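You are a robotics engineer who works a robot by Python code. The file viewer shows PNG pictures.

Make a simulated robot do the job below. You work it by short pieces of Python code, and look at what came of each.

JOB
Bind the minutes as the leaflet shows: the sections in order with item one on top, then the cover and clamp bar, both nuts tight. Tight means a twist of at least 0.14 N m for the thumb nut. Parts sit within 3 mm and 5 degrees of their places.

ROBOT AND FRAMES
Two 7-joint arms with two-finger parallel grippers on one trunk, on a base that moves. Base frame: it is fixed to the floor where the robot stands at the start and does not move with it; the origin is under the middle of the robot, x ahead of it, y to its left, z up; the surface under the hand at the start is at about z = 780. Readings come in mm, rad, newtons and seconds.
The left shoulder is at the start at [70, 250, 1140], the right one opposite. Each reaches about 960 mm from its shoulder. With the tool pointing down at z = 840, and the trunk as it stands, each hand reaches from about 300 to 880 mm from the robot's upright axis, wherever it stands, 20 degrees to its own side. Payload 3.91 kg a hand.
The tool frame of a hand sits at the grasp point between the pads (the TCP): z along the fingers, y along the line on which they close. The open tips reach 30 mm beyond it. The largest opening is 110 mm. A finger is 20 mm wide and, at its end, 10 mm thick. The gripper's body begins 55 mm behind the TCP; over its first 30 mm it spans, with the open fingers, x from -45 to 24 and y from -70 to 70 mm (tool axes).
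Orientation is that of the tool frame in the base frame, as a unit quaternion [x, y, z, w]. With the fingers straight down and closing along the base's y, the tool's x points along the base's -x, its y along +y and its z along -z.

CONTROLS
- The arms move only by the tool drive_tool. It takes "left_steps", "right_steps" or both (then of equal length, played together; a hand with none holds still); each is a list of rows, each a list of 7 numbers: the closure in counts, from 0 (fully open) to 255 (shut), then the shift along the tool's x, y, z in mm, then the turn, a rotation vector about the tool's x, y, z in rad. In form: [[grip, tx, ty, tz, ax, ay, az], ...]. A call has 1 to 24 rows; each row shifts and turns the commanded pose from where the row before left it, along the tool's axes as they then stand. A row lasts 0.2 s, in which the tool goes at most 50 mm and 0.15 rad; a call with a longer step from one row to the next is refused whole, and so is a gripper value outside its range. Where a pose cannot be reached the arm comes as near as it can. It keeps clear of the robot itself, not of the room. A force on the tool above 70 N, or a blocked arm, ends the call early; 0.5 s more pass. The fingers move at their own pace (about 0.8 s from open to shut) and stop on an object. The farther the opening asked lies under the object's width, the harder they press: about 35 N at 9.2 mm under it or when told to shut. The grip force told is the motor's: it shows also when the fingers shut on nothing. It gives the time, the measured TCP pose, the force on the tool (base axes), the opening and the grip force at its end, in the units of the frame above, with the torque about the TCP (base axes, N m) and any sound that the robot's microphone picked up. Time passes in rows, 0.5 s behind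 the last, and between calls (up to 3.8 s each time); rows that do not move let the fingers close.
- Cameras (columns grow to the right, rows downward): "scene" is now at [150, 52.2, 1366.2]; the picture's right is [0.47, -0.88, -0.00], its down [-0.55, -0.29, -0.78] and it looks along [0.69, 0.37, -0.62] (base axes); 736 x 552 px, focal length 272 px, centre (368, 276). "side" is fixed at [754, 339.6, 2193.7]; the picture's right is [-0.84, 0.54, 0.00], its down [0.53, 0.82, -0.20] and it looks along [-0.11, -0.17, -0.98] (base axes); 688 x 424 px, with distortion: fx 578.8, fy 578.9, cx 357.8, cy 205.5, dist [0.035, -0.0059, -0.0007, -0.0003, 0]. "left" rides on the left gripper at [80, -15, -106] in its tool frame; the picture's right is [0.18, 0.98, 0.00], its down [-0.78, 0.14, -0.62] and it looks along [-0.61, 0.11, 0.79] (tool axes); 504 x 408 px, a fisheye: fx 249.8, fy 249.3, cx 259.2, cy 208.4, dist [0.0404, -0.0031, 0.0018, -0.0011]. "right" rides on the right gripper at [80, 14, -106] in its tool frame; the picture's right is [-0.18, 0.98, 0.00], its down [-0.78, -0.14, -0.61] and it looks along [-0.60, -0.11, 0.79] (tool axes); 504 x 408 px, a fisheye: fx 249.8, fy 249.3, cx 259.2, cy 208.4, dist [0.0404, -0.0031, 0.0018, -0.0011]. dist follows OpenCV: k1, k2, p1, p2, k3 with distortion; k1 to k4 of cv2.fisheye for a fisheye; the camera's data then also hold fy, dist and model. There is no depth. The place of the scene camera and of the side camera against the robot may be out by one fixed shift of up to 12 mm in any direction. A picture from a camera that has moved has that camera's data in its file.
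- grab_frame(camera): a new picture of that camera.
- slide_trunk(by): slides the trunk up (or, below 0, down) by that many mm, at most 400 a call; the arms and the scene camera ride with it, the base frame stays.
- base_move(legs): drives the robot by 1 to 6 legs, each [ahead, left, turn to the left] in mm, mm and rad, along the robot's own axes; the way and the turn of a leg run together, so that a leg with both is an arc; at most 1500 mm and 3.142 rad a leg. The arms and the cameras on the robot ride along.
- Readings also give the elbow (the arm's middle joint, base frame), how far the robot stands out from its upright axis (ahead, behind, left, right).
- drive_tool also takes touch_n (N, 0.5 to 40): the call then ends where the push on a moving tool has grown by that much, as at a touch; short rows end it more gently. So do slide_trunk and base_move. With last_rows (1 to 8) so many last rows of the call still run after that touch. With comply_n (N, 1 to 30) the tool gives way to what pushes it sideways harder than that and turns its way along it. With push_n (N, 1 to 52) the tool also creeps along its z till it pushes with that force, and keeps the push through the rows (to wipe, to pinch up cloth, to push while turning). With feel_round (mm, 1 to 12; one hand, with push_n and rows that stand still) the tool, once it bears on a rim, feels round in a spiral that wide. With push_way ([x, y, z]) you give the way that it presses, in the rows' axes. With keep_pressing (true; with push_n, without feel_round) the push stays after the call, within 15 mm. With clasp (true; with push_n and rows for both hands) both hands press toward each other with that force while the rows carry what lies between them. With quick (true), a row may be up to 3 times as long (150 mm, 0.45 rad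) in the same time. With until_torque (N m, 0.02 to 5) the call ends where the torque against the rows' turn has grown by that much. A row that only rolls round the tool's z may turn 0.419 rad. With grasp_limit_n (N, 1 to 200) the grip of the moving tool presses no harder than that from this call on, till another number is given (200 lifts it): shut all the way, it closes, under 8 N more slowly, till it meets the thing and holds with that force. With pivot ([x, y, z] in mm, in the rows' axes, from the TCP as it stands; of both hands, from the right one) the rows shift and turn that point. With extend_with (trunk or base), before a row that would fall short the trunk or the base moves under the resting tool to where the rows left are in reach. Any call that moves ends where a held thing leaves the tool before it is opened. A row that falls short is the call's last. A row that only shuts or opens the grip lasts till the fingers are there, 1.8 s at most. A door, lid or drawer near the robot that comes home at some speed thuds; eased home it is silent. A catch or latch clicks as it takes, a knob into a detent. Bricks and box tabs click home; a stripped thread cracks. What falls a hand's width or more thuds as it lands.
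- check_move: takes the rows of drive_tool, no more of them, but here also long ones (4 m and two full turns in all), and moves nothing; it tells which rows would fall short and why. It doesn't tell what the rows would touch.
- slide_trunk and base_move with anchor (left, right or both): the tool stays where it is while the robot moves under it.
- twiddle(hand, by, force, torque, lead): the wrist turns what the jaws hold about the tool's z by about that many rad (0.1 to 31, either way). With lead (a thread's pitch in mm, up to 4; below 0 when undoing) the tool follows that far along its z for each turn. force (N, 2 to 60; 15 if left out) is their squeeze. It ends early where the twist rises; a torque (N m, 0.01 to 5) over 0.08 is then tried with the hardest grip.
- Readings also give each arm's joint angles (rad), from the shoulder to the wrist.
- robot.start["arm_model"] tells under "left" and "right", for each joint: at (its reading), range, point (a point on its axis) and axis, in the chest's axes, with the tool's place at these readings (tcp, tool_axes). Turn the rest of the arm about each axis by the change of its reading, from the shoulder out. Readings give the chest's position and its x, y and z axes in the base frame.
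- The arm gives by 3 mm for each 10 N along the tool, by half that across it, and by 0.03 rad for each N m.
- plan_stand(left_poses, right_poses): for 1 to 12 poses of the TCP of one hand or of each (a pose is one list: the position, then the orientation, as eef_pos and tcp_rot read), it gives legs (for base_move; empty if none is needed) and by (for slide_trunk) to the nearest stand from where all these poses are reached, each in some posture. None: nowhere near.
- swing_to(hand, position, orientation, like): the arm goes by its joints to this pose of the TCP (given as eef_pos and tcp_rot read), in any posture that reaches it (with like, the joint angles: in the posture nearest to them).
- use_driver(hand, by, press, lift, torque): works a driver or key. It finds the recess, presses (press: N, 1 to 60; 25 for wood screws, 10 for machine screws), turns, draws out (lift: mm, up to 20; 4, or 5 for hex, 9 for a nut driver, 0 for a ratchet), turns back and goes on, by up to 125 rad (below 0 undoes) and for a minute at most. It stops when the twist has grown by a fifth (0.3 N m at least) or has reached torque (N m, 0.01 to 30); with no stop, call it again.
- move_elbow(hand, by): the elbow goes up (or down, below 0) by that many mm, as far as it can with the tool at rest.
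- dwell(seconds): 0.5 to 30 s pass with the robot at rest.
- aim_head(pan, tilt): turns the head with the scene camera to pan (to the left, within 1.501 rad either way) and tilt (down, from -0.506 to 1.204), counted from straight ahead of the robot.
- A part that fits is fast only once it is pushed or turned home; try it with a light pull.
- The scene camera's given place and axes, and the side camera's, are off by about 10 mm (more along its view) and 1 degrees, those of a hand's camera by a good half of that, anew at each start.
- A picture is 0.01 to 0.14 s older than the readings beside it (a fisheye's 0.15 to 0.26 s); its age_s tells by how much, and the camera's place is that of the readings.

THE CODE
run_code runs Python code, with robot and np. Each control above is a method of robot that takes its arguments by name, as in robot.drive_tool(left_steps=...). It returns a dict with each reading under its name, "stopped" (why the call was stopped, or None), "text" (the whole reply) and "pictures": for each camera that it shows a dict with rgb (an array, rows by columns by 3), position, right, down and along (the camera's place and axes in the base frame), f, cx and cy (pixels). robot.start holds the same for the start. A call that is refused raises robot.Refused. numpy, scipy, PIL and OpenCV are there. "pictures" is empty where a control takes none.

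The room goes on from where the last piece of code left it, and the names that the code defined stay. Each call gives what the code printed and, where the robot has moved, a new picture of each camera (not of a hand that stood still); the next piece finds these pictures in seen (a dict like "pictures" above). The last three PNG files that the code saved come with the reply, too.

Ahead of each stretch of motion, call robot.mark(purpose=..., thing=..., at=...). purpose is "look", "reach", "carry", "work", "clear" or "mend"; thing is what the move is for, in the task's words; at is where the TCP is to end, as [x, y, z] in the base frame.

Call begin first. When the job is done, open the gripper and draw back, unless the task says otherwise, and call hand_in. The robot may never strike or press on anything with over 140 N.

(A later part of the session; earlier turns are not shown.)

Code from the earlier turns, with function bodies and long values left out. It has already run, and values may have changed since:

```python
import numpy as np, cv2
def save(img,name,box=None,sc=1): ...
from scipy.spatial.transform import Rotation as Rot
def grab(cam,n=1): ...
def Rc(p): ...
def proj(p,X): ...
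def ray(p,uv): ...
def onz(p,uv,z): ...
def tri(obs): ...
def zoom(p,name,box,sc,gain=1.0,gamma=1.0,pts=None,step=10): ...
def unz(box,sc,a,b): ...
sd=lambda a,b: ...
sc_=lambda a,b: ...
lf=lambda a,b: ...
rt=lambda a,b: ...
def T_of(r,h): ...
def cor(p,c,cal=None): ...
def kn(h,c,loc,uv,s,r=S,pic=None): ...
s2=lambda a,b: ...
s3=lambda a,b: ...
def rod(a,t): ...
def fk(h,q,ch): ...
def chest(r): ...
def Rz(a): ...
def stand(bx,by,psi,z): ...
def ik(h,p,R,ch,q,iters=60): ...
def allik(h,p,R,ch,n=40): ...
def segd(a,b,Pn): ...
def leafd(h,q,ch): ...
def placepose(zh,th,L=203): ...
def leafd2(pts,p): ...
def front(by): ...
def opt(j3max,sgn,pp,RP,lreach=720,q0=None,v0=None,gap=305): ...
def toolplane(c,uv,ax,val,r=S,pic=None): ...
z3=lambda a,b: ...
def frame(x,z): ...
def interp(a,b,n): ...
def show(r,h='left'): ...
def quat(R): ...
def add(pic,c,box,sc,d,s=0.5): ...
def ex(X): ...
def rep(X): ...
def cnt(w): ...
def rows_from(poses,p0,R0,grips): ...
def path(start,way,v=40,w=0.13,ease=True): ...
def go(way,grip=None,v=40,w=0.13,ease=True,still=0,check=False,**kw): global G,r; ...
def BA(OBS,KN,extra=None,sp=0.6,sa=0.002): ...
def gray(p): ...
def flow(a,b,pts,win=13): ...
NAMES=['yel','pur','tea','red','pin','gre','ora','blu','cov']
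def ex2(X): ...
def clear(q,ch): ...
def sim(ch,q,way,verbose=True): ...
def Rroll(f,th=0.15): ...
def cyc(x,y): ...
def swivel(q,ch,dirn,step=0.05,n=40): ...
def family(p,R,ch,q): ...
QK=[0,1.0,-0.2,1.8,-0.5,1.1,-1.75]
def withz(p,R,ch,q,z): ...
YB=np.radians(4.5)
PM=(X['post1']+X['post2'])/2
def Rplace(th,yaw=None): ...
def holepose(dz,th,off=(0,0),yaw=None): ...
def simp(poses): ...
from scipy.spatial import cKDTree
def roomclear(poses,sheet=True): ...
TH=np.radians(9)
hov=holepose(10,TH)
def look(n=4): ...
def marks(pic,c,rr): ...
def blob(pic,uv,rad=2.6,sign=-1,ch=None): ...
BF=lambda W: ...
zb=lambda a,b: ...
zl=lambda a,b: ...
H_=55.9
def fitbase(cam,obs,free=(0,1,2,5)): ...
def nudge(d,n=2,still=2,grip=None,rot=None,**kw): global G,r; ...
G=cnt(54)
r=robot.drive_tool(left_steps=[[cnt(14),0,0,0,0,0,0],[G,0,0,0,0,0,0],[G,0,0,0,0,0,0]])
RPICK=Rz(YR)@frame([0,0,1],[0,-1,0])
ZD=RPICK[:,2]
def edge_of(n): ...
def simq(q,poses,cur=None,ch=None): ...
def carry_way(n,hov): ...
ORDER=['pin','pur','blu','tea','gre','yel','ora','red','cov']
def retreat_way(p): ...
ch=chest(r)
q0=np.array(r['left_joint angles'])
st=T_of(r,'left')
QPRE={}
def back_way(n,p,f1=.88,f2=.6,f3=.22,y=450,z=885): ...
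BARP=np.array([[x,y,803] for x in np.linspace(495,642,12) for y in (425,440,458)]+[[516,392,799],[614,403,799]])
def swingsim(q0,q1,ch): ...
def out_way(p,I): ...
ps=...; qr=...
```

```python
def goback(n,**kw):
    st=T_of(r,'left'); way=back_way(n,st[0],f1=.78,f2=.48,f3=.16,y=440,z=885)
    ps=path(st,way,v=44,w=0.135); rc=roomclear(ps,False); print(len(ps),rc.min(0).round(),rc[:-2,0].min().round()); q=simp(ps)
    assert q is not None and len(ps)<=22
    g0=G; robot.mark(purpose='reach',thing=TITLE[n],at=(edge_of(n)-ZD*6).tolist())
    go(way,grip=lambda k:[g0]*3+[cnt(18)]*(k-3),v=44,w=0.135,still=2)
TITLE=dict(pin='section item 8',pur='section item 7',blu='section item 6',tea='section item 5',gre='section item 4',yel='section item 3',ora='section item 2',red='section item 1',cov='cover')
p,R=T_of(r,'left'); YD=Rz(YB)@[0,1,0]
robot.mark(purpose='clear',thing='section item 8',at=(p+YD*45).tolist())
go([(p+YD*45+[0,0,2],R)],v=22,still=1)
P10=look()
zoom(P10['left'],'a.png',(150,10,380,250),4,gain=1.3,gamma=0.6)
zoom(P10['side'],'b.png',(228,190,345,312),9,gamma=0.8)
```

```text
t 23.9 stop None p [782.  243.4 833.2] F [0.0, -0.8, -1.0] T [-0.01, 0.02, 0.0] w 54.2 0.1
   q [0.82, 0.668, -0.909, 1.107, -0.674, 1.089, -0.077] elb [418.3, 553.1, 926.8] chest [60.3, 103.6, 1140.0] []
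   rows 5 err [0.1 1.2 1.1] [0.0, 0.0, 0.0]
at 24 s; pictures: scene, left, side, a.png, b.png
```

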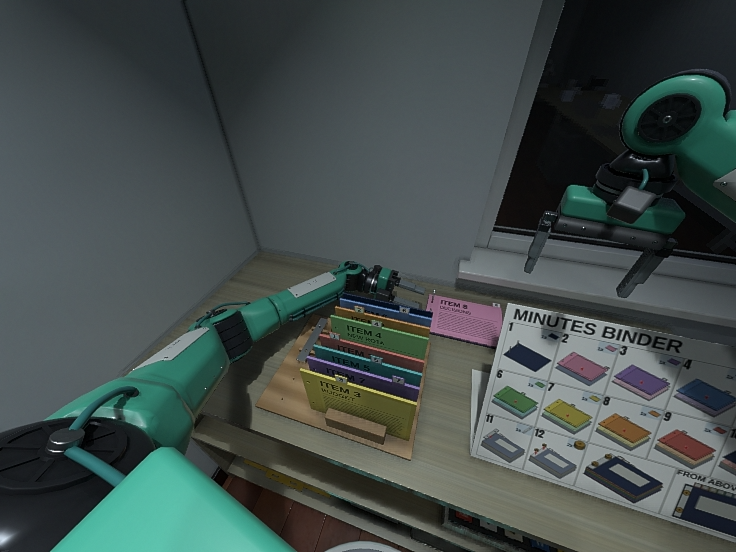

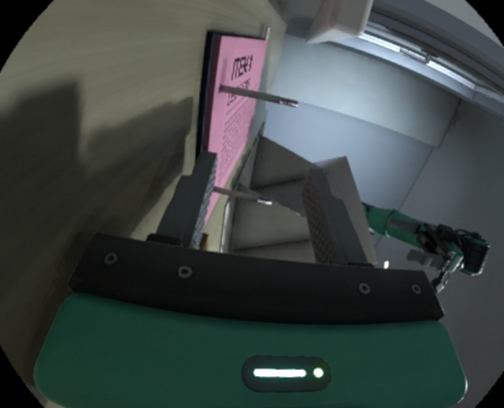

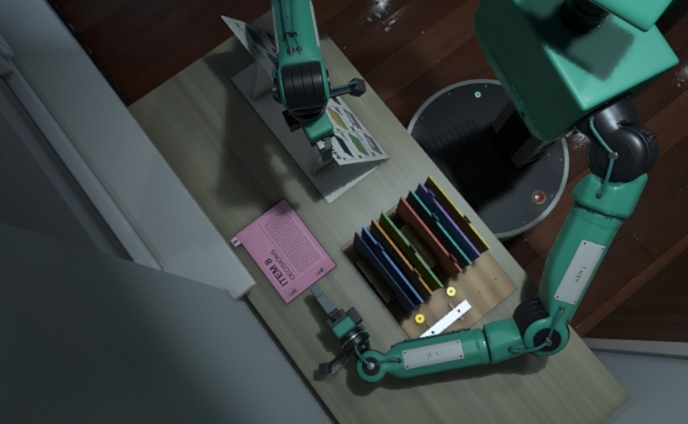

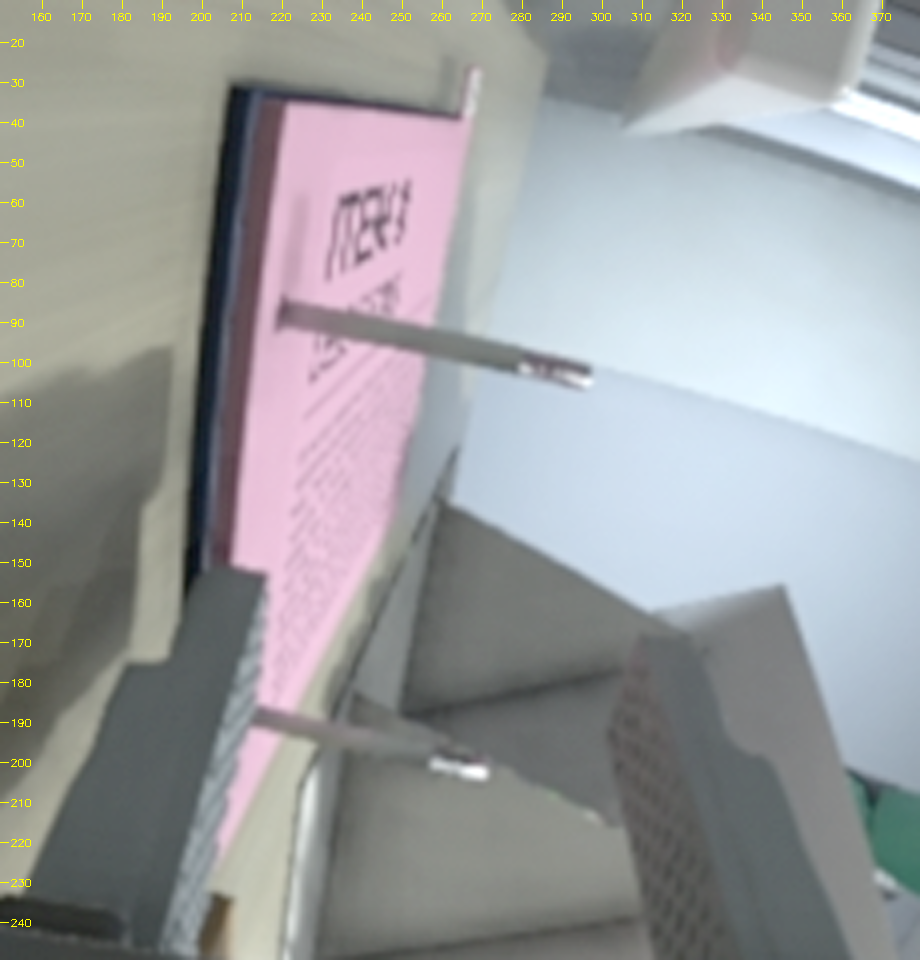

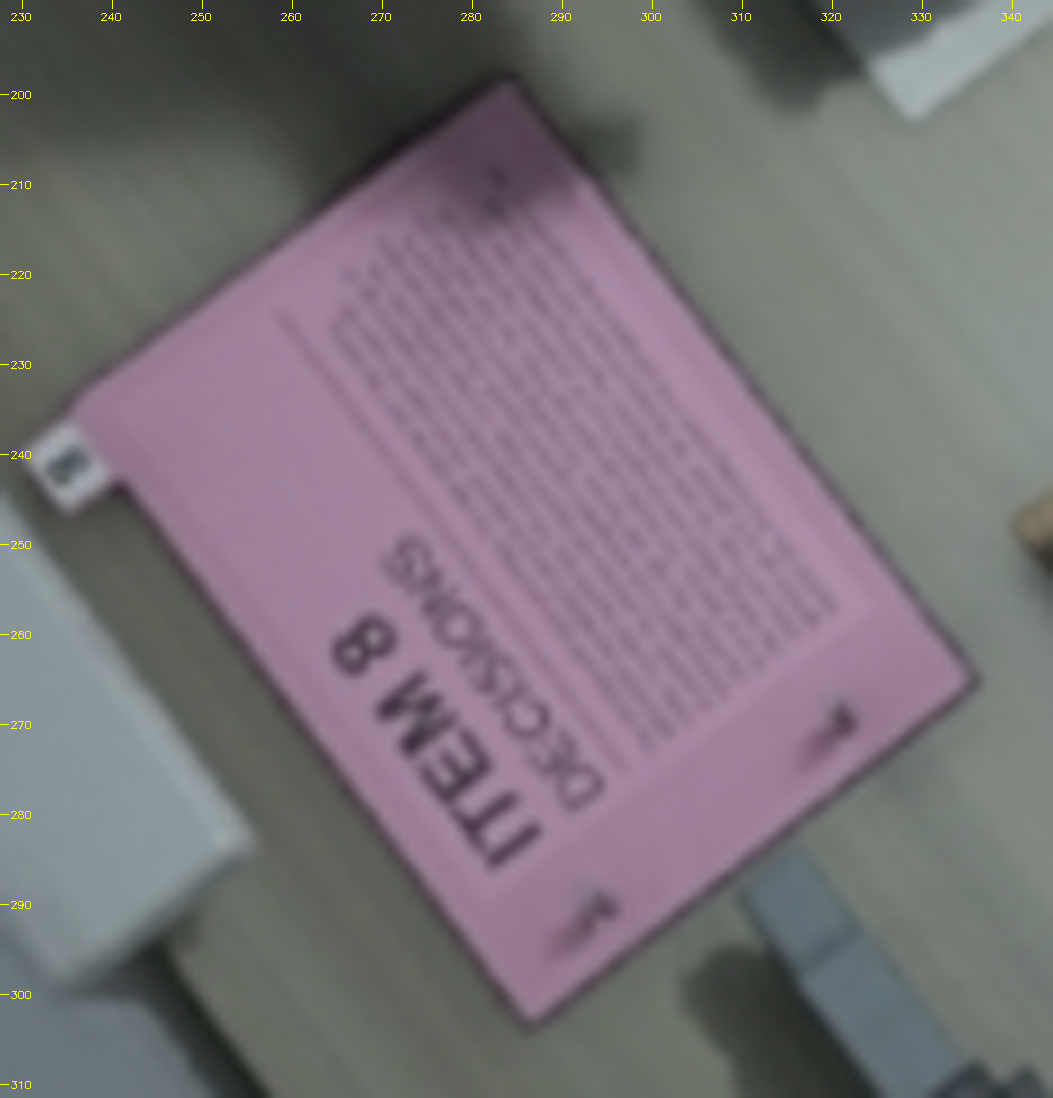

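```python
def goback(n,skip=False):
    st=T_of(r,'left'); way=back_way(n,st[0],f1=.78,f2=.48,f3=.16,y=442,z=885)
    if skip: way=way[1:]
    ps=path(st,way,v=44,w=0.135); rc=roomclear(ps,False); print(len(ps),rc.min(0).round(),rc[:-3,0].min().round()); q=simp(ps)
    assert q is not None and len(ps)<=22
    g0=G; k0=0 if skip else 3; robot.mark(purpose='reach',thing=TITLE[n],at=(edge_of(n)-ZD*6).tolist())
    go(way,grip=lambda k:[g0]*k0+[cnt(18)]*(k-k0),v=44,w=0.135,still=2)
goback('pur',skip=True)
PP=grab('left',4)
def prezoom(pic,n):
    c=cor(pic,'left'); pts=[]
    for m in NAMES:
        e=edge_of(m); pts+=[e+[0,0,74]]
    zoom(pic,'a.png',(130,10,400,260),4,gamma=0.6,pts=proj(c,pts),step=20)
prezoom(PP,'pur')
```

```text
15 [ 20. 303.  29.  99. 795.] 36.0
end q [-0.71, 1.13, 0.19, 1.97, -0.37, 1.12, -1.97] elbow [  97.  715. 1002.] clear rack/table/wall [62. 42. 16.]
t 27.4 stop None p [437.1 406.  860.5] F [-0.8, -0.9, 0.4] T [0.01, 0.03, -0.01] w 18.2 0.1
   q [-0.733, 1.197, 0.162, 1.969, -0.297, 1.089, -2.044] elb [108.1, 726.4, 1019.4] chest [57.9, 104.0, 1138.2] []
   rows 17 err [-0.8 -1.  -0.6] [-0.11, -0.0, 0.29]
at 27 s; pictures: scene, left, side, a.png
```

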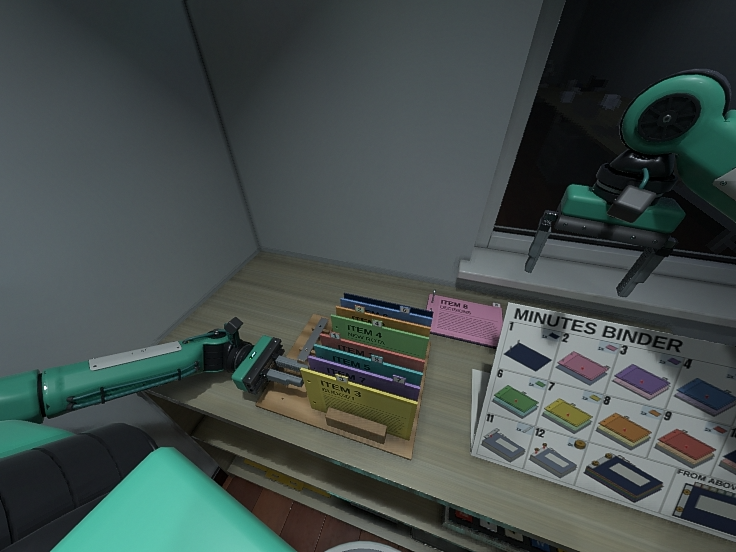

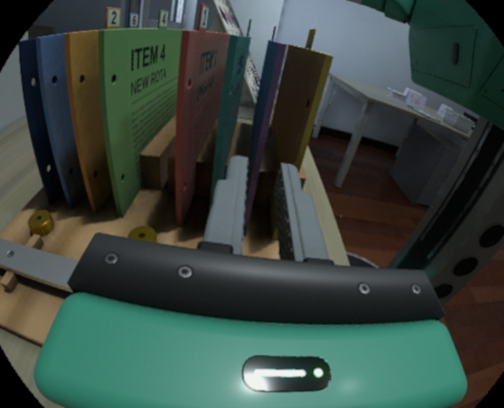

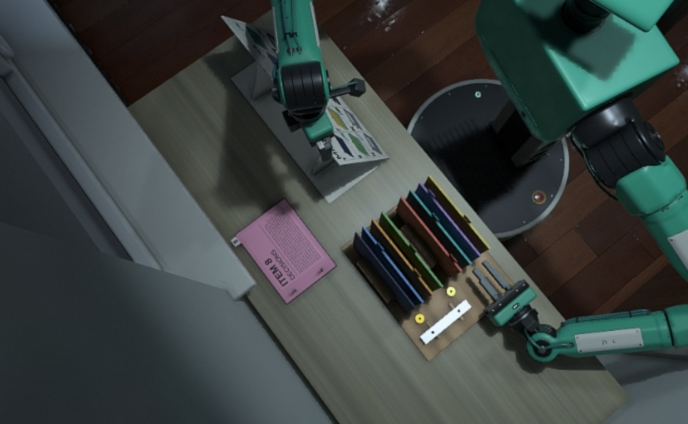

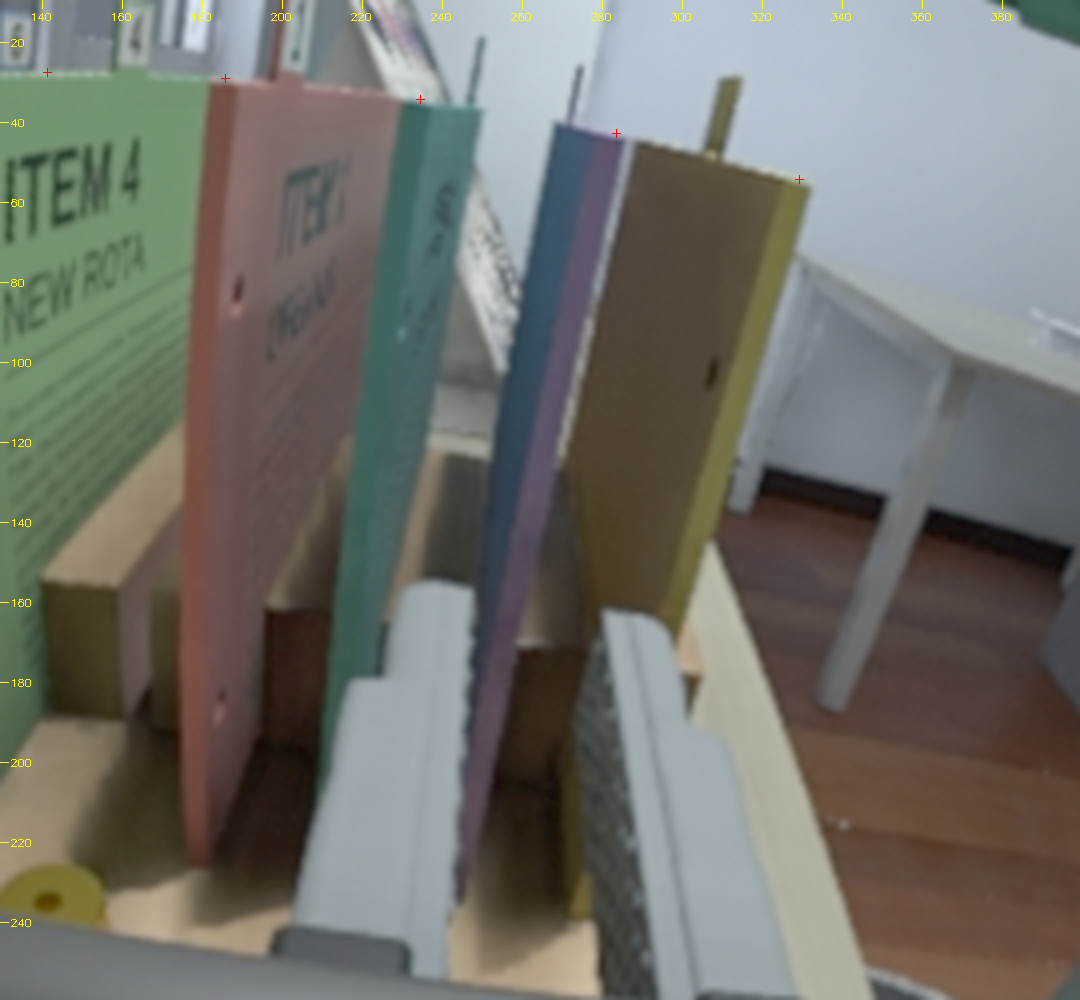

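```python
robot.mark(purpose='reach',thing=TITLE['pur'],at=(edge_of('pur')-ZD*6).tolist())
r=robot.move_elbow(hand='left',by=-115); show(r)
PP=grab('left',4)
zoom(PP,'a.png',(220,20,340,220),6,gamma=0.6)
```

```text
t 28.6 stop None p [436.9 406.1 860.5] F [0.4, -0.1, 0.0] T [-0.02, 0.03, 0.03] w 18.2 0.0
   q [-0.571, 0.838, 0.3, 1.965, -0.681, 1.279, -1.667] elb [57.3, 658.8, 906.8] chest [57.5, 103.7, 1140.2] []
at 29 s; pictures: scene, left, side, a.png
```

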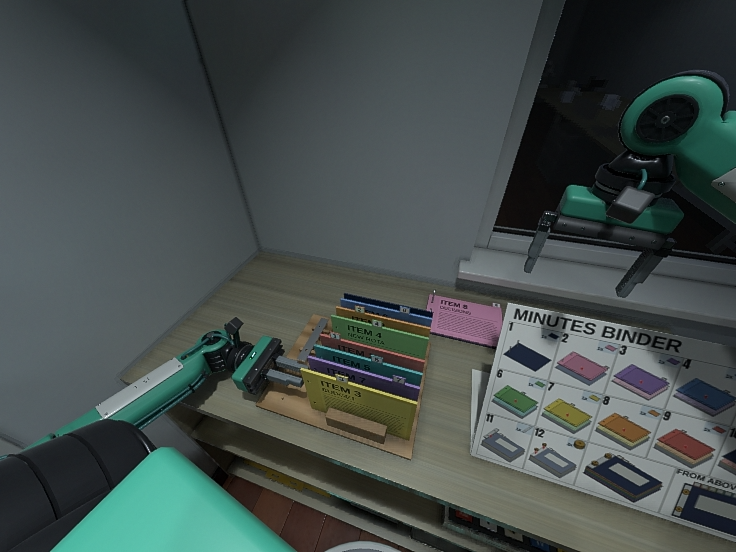

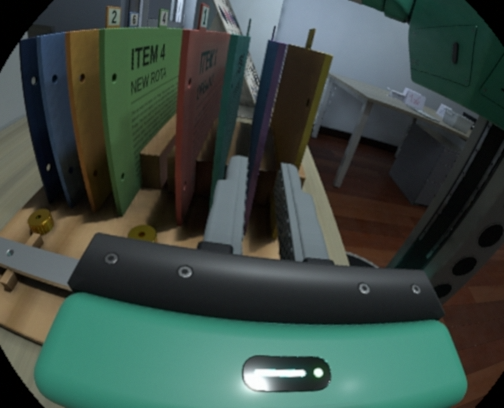

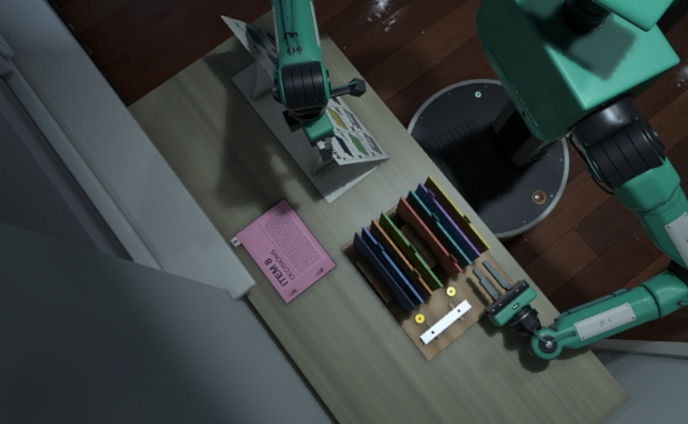

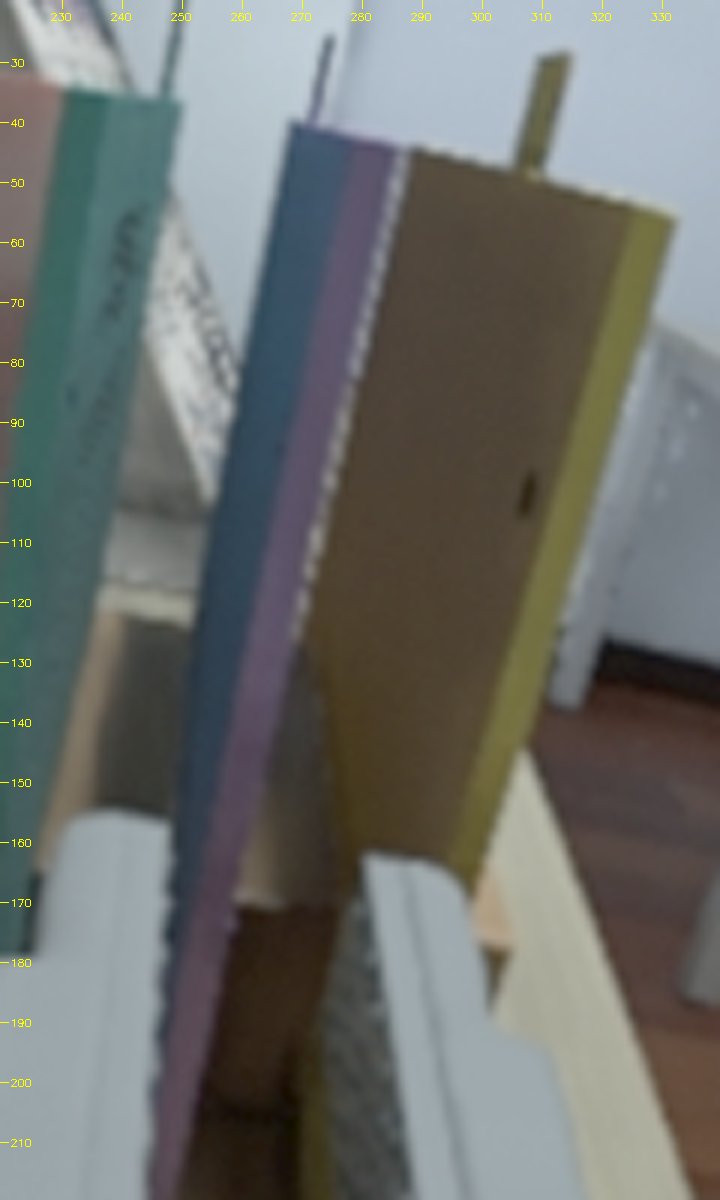

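```python
def measure_edge(pic,n,top,low):
    c=cor(pic,'left'); p,R=T_of(r,'left'); d=(edge_of(n)-p)@R[:,2]
    a=toolplane('left',top,2,d,r,c); b=toolplane('left',low,2,d,r,c); mid=a+(b-a)*(74/np.linalg.norm(b-a))
    print('top',a,'low',b,'mid',mid); mid=mid-[-0.6,0.85,0]
    return p+R@mid
def pinch(n,e):
    global r,G,PG
    tgt=e-ZD*6; robot.mark(purpose='reach',thing=TITLE[n],at=tgt.tolist())
    st=T_of(r,'left'); lat=tgt-ZD*32
    poses=path(st,[(lat,RPICK),(tgt,RPICK)],v=15)
    rows=rows_from(poses,*st,[G]*len(poses))+[[G,0,0,0,0,0,0],[255,0,0,0,0,0,0]]
    r=robot.drive_tool(left_steps=rows); G=255.; show(r); print('   err',T_of(r,'left')[0]-tgt)
    PG=grab('left',4)
zp=lambda a,b:unz((220,20),6,a,b)
e=measure_edge(PP,'pur',zp(375,143),zp(165,1198)); print(e,edge_of('pur'))
pinch('pur',e)
zoom(PG,'a.png',(140,15,380,255),4,gamma=0.6)
```

```text
top [74.  -2.3 47.2] low [-54.3  -1.   47.2] mid [ 0.  -1.6 47.2]
[443.4 359.3 861.2] [441.9 359.2 861.1]
t 30.9 stop None p [442.3 365.5 860.9] F [-1.6, 1.5, 3.1] T [0.1, 0.06, -0.08] w 4.0 35.1
   q [-0.503, 0.824, 0.201, 2.021, -0.735, 1.187, -1.632] elb [68.5, 653.4, 898.4] chest [57.2, 103.7, 1140.2] []
   err [-0.6  0.2 -0.3]
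at 31 s; pictures: scene, left, side, a.png
```

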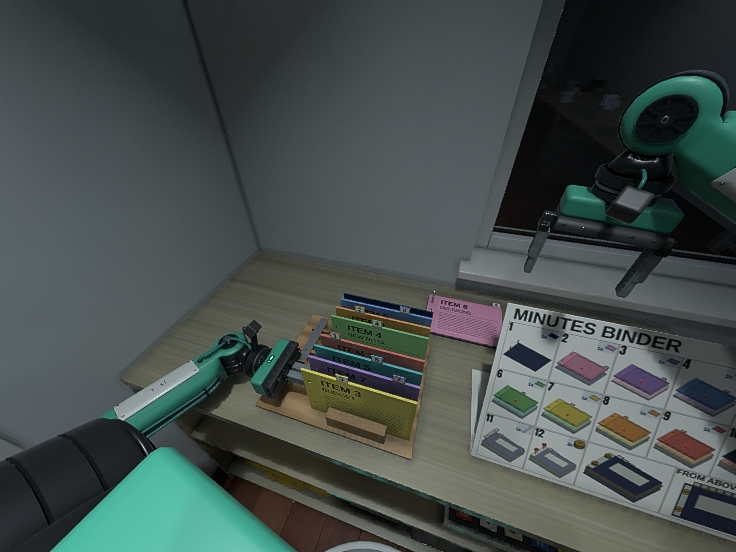

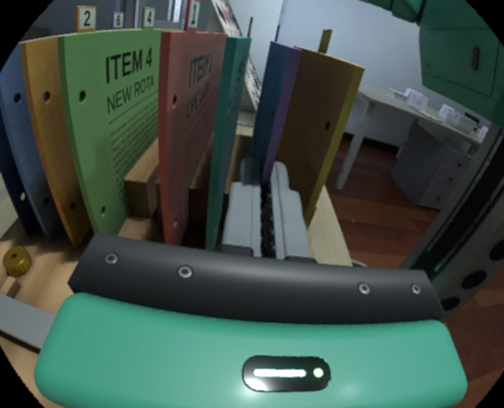

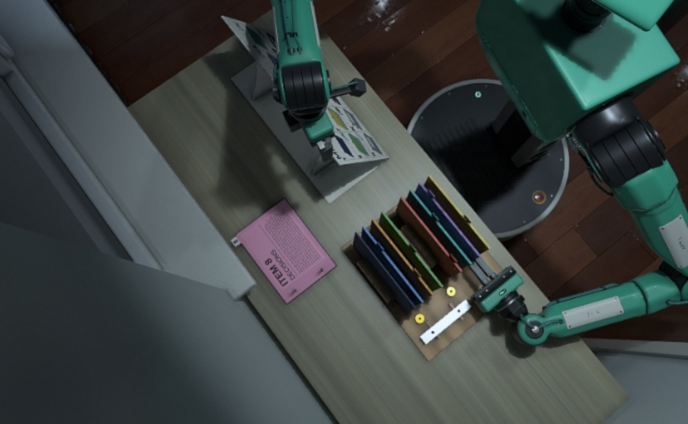

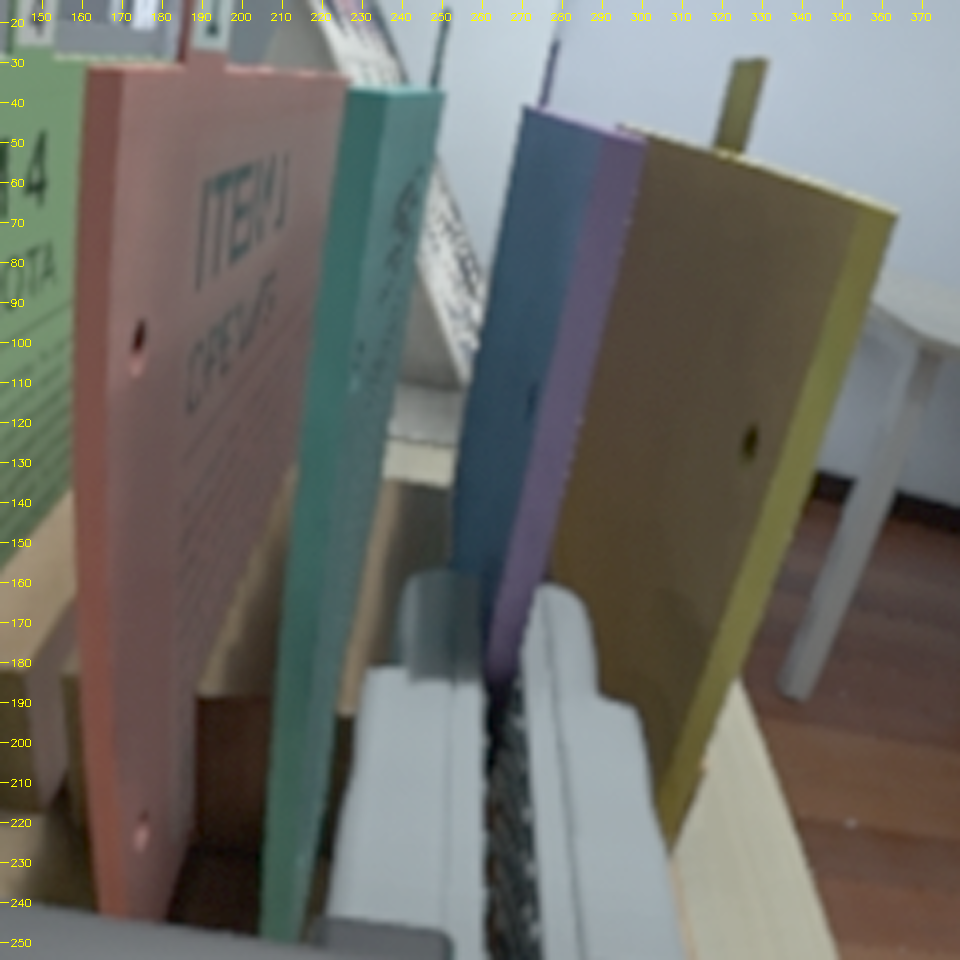

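```python
EST=T_of(r,'left')
def drive(poses,gs,still=2,**kw):
    global r,G,EST
    rows=rows_from(poses,*EST,gs)+[[gs[-1],0,0,0,0,0,0]]*still
    r=robot.drive_tool(left_steps=rows,**kw); G=gs[-1]; show(r)
    p,R=T_of(r,'left'); pe,Re=poses[-1] if len(poses) else EST; dv=Rot.from_matrix(R@Re.T).as_rotvec()
    print('   rows',len(rows),'meas-cmd',p-pe,np.degrees(dv).round(2).tolist(),'BF',BF(p))
    EST=(p,R) if (r['stopped'] or np.linalg.norm(p-pe)>4) else (pe+0.4*(p-pe),Rot.from_rotvec(0.4*dv).as_matrix()@Re)
def WB(v): return PM+Rz(YB)@np.array(v,float)
AIM=np.array([0.1,-2.1])   # hole middle in BF, by arm readings, at which item 8 went on
def hoverpose(th,dz=5.5):
    R=Rplace(th); return WB([AIM[0],AIM[1],dz+1.2])-R@np.array([0,0,17.7]),R
def carry(n,th):
    hov=hoverpose(th); g,R=EST
    way=[(g+[0,0,35],R),(g+[0,0,168],R),([g[0]+(690-g[0])*0.3,g[1]-3,1047],Rroll(.1,th)),([700,335,1036],Rroll(.58,th)),([765,238,950],Rplace(th)),hov]
    ps=path(EST,way,v=48,w=0.145); rc=roomclear(ps[5:]); print(len(ps),rc.min(0).round()); q=simp(ps)
    assert q is not None and len(ps)<=24
    robot.mark(purpose='carry',thing=TITLE[n],at=hov[0].tolist())
    global r
    drive(ps,[255.]*len(ps),still=min(2,24-len(ps)))
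    if len(ps)>22: r=robot.dwell(seconds=0.5)
def hoverlook():
    global PH
    PH=look()
    zoom(PH['left'],'a.png',(110,10,310,250),5,gain=1.6,gamma=0.6)
    zoom(PH['side'],'b.png',(275,250,345,312),14,gamma=0.8)
carry('pur',TH); hoverlook()
```

```text
24 [ 20.  95.  32.  13. 805.]
end q [0.85, 0.61, -0.92, 1.13, -0.71, 1.02, -0.02] elbow [431. 532. 928.] clear rack/table/wall [24. 48. 23.]
t 36.7 stop None p [784.  194.8 852.2] F [-0.2, 0.8, -0.4] T [0.13, -0.03, 0.0] w 4.4 35.1
   q [0.845, 0.613, -0.909, 1.147, -0.737, 1.025, -0.002] elb [428.8, 535.7, 926.6] chest [59.4, 103.6, 1139.3] []
   rows 24 meas-cmd [-0.5 -2.8  1.8] [0.33, -0.07, -0.36] BF [-0.6 12.6 11.3]
at 37 s; pictures: scene, left, side, a.png, b.png
```

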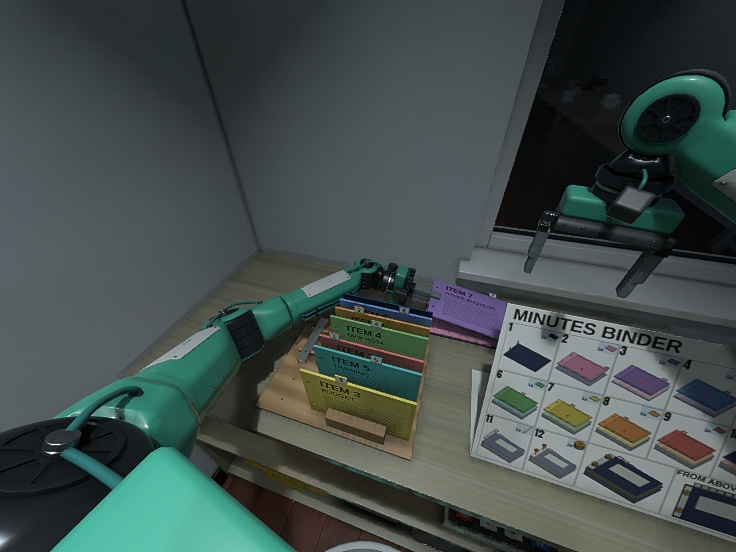

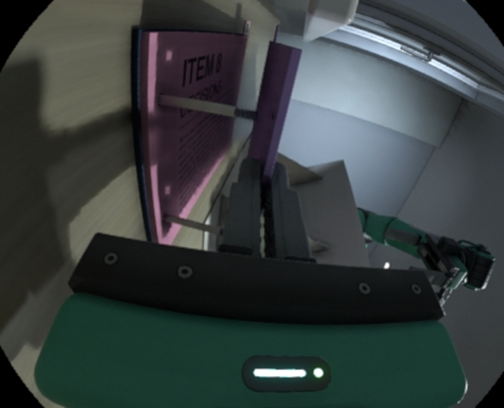

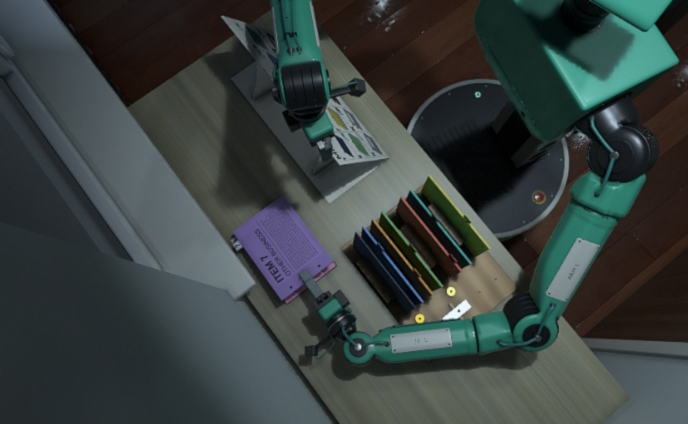

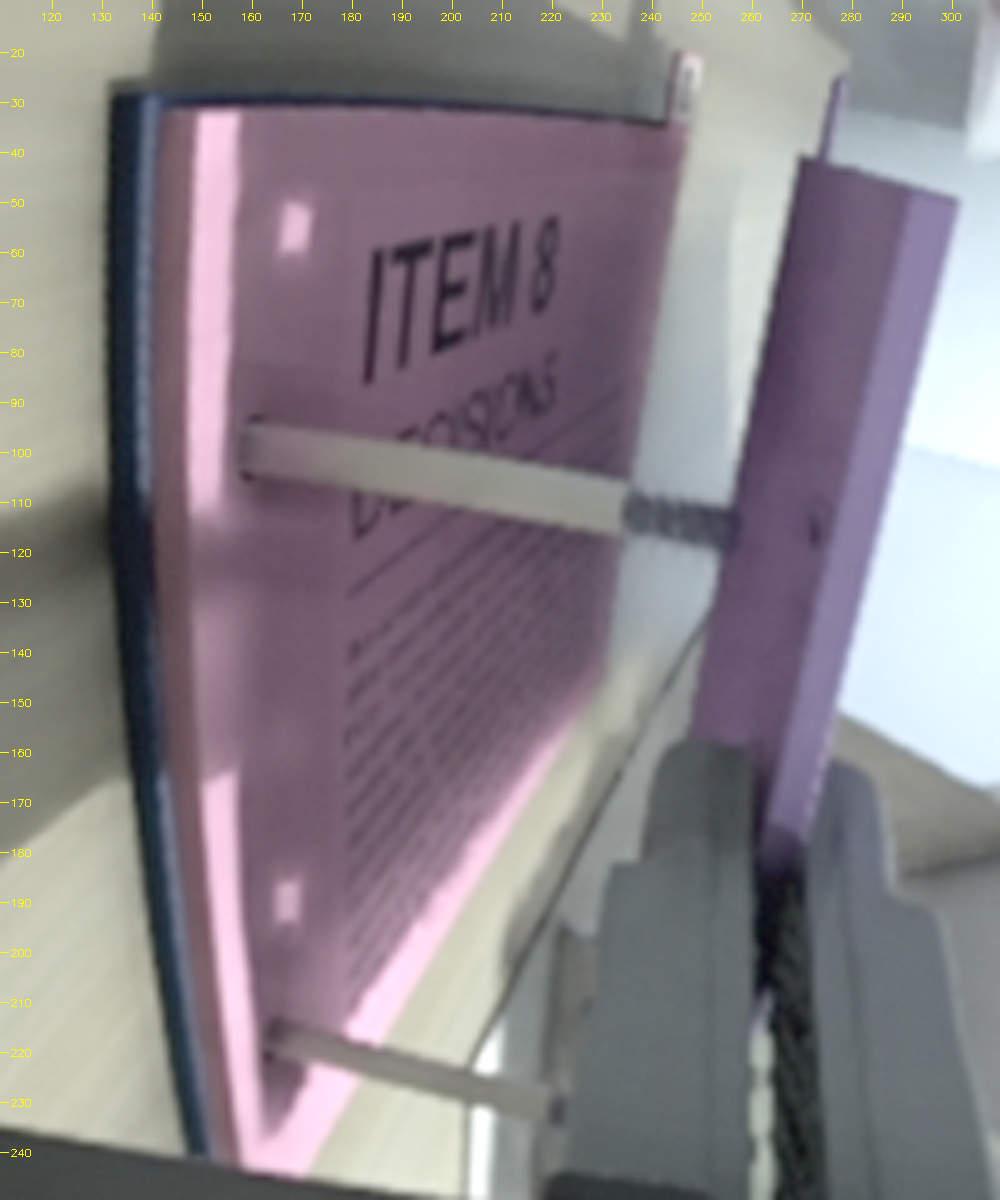

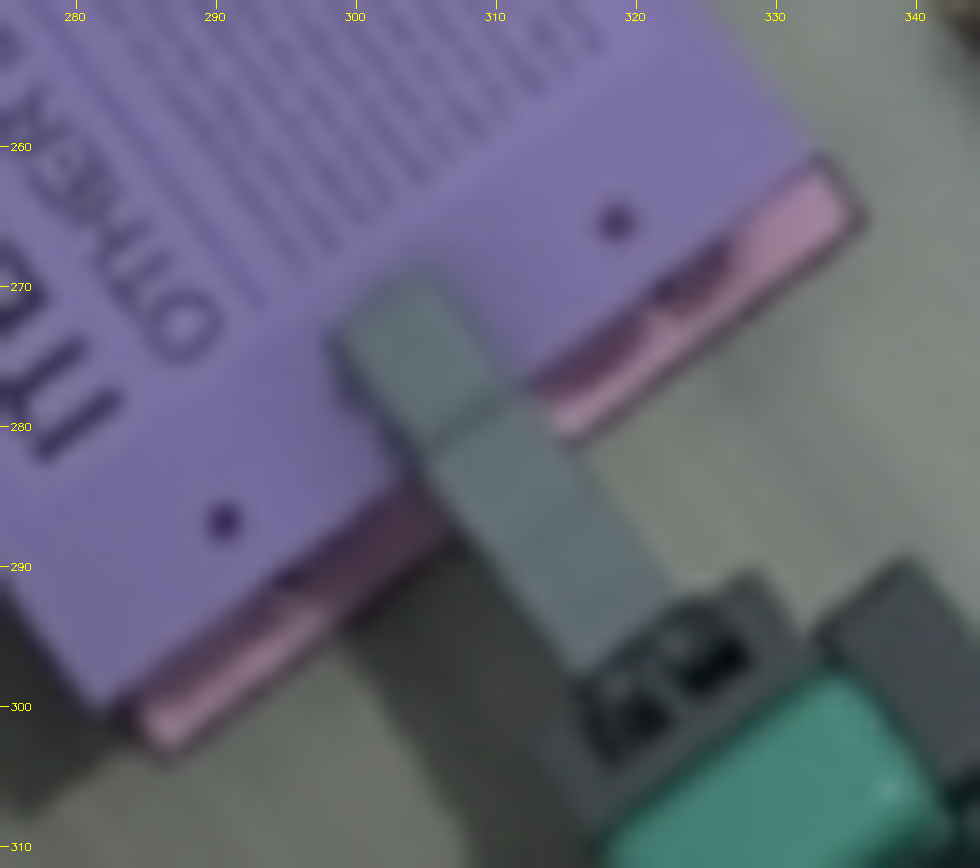

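```python
zs=lambda a,b:unz((275,250),14,a,b)
SIDE0=np.array([0.0,-0.6])
def offset(h1,h2,tip,sh2,sh1,hole,corner=None,t=4.5):
    cl=cor(PH['left'],'left'); cs=cor(PH['side'],'side'); p,R=T_of(r,'left')
    obs=[((40,0,0),zl(*tip),(0.8,0.5)),((40,0,-10),zl(*sh2),(1.5,0.4)),((-40,0,-11),zl(*sh1),(3,0.4))]
    if corner: obs.append(((75.3,13.5,-H_),zl(*corner),(0.7,2)))
    d,e=fitbase(cl,[(m,u,np.array(s)) for m,u,s in obs],(0,1,2))
    zh=BF(p+R@[0,0.85,17.7])[2]-d[2]
    hs=[blob(PH['side'],zs(*h)) for h in(h1,h2)]; W=np.array([BF(onz(cs,u,PM[2]+zh+0.3)) for u in hs])
    so=W.mean(0)[:2]-SIDE0; yaw=np.degrees(np.arctan2(W[1,1]-W[0,1],W[1,0]-W[0,0]))
    # bearing of far hole against far post
    dr=ray(cl,zl(*hole))@Rz(YB); o=BF(cl['position']); post=np.array([40+d[0],d[1]]); nrm=np.array([-dr[1],dr[0]]); nrm/=np.linalg.norm(nrm); nrm*=np.sign(nrm[0])
    perp=(o[:2]-post)@nrm
    hk=BF(p+R@[0,0.85,17.7])[:2]-d[:2]
    print('base by left',d[:3],'hole mid height',round(zh,1),'| side',so,'yaw',round(yaw,2),'| perp left',round(perp,2),'side',round(so@nrm,2),'| nominal grip',hk)
    off=so+nrm*(perp-so@nrm)*0.6; print('offset',off); return off,zh,yaw
off,zh,yaw=offset((616,221),(224,521),(738,527),(625,511),(548,1107),(817,527),(148,94))
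```

```text
base by left [-0.8 -0.2  0. ] hole mid height 9.1 | side [ 0.6 -4.1] yaw -0.14 | perp left 1.98 side 1.78 | nominal grip [-0.  -4.7]
offset [ 0.7 -4.1]
at 37 s; pictures: none, as the robot has not moved
```

```python
def shift(d,n,still=2,grip=None,**kw):
    p,R=EST; D=Rz(YB)@np.array(d,float)
    drive([(p+D*t,R) for t in np.arange(1,n+1)/n],[G if grip is None else grip]*n,still,**kw)
def sidecheck(zh,prev):
    pic=grab('side',6); cs=cor(pic,'side')
    p,R=T_of(r,'left'); out=[]
    # follow print and finger next to the holes, as the tips show through the holes
    q=np.array([[288,274],[284,279],[305,274],[299,266]],float); n=flow(PH['side'],pic,q,9); dd=np.median(n-q,0)
    W=np.array([BF(onz(cs,u+dd,PM[2]+zh+0.3)) for u in prev]); so=W.mean(0)[:2]-SIDE0
    print('   flow',(n-q).round(2).tolist(),'side offset',so); return so
HS=[blob(PH['side'],zs(616,221)),blob(PH['side'],zs(224,521))]
shift([-off[0],-off[1],5.0-zh],2)
so=sidecheck(5.0,HS)
P_=grab('left',4); zoom(P_,'a.png',(190,60,310,250),6,gain=1.6,gamma=0.6)
```

```text
t 38.1 stop None p [783.8 200.3 847.2] F [-0.4, 0.5, -1.2] T [0.1, 0.02, 0.03] w 4.4 35.1
   q [0.836, 0.618, -0.906, 1.143, -0.733, 1.033, -0.01] elb [429.1, 534.7, 923.1] chest [59.4, 103.6, 1139.3] []
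   rows 4 meas-cmd [ 0.6 -0.3  0.2] [0.2, -0.04, -0.22] BF [-0.4 18.1  6.3]
   flow [[1.65, 1.6], [1.81, 1.52], [1.76, 1.58], [1.75, 1.61]] side offset [-0.3  0.8]
at 38 s; pictures: scene, left, side, a.png
```

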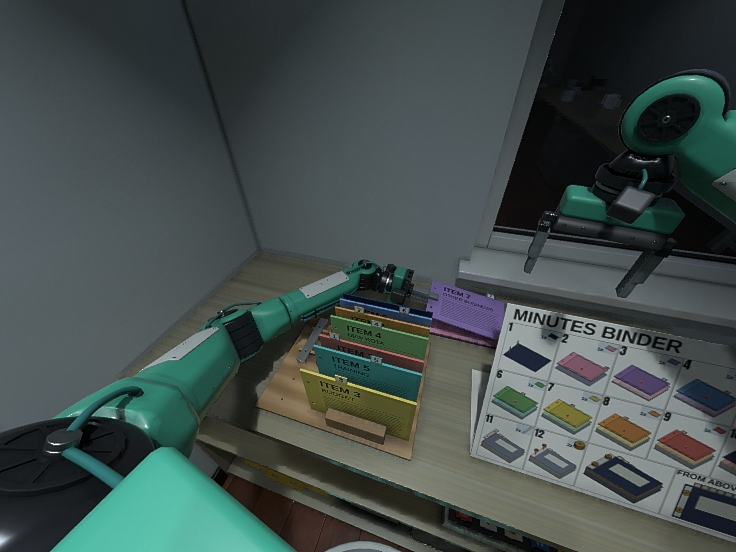

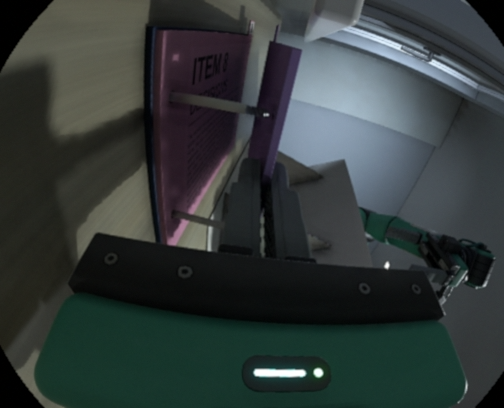

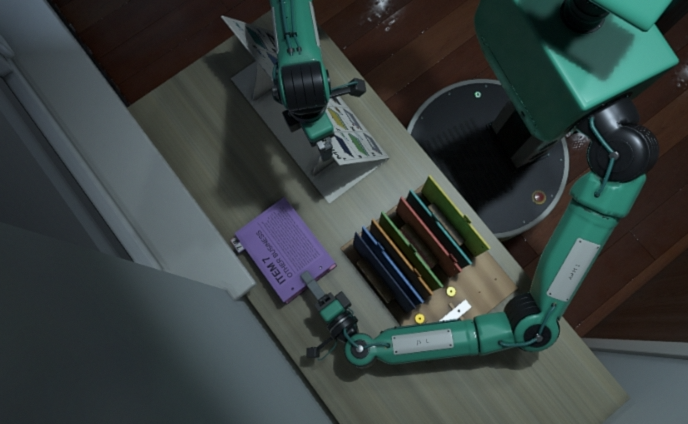

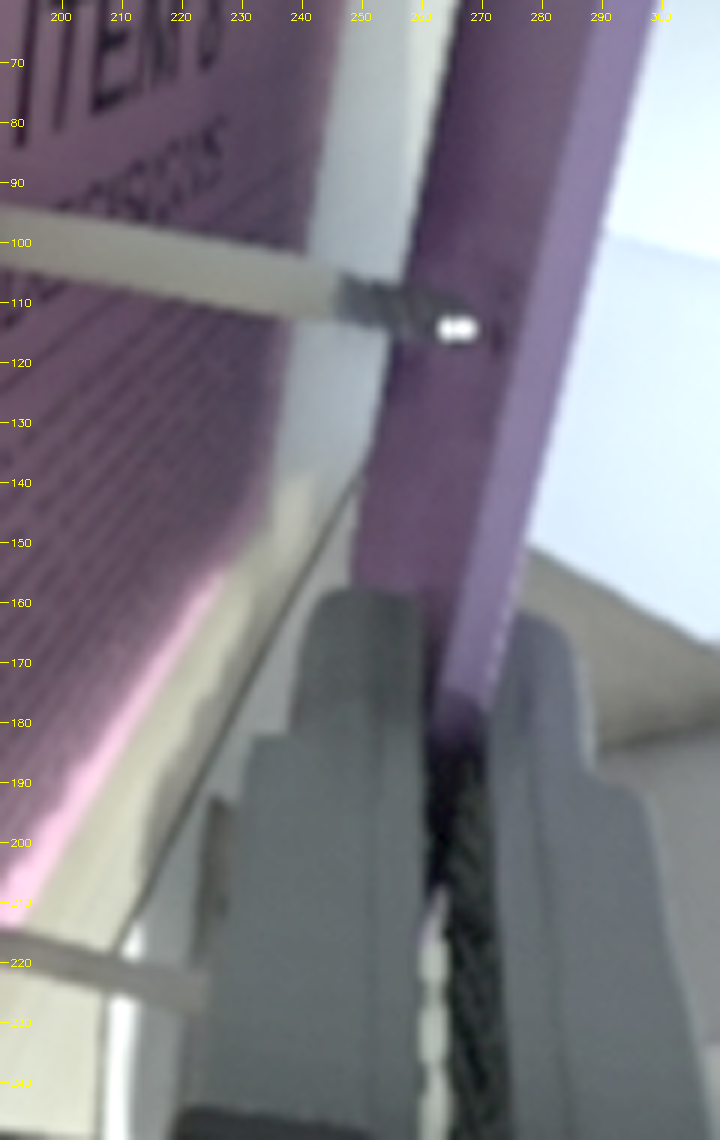

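```python
def thread(dxy,dz,n=5):
    p,R=EST; D=Rz(YB)@np.array([dxy[0],dxy[1],0.])
    robot.mark(purpose='carry',thing=TITLE[CUR],at=(p+D-[0,0,dz]).tolist())
    zz=np.linspace(1.0,dz,n); drive([(p+D-[0,0,z],R) for z in zz],[G]*n,still=1,touch_n=3)
    P_=grab('left',3); zoom(P_,'a.png',(150,10,330,250),4,gain=1.4,gamma=0.6)
CUR='pur'
thread((0.3,-0.6),16.5)
```

```text
t 39.9 stop stopped in row 6 (left hand): the force on the tool changed by as much as was asked; the commanded pose now lies on the row's line, as far along as the tool got p [784.3 200.5 833.9] F [-0.3, 0.6, -1.4] T [0.09, 0.01, 0.02] w 4.4 34.8
   q [0.827, 0.602, -0.902, 1.11, -0.733, 1.044, -0.04] elb [427.6, 529.0, 918.0] chest [59.4, 103.5, 1139.3] []
   rows 6 meas-cmd [0.5 0.6 3.3] [-0.04, -0.04, 0.03] BF [ 0.1 18.2 -7. ]
at 40 s; pictures: scene, left, side, a.png
```

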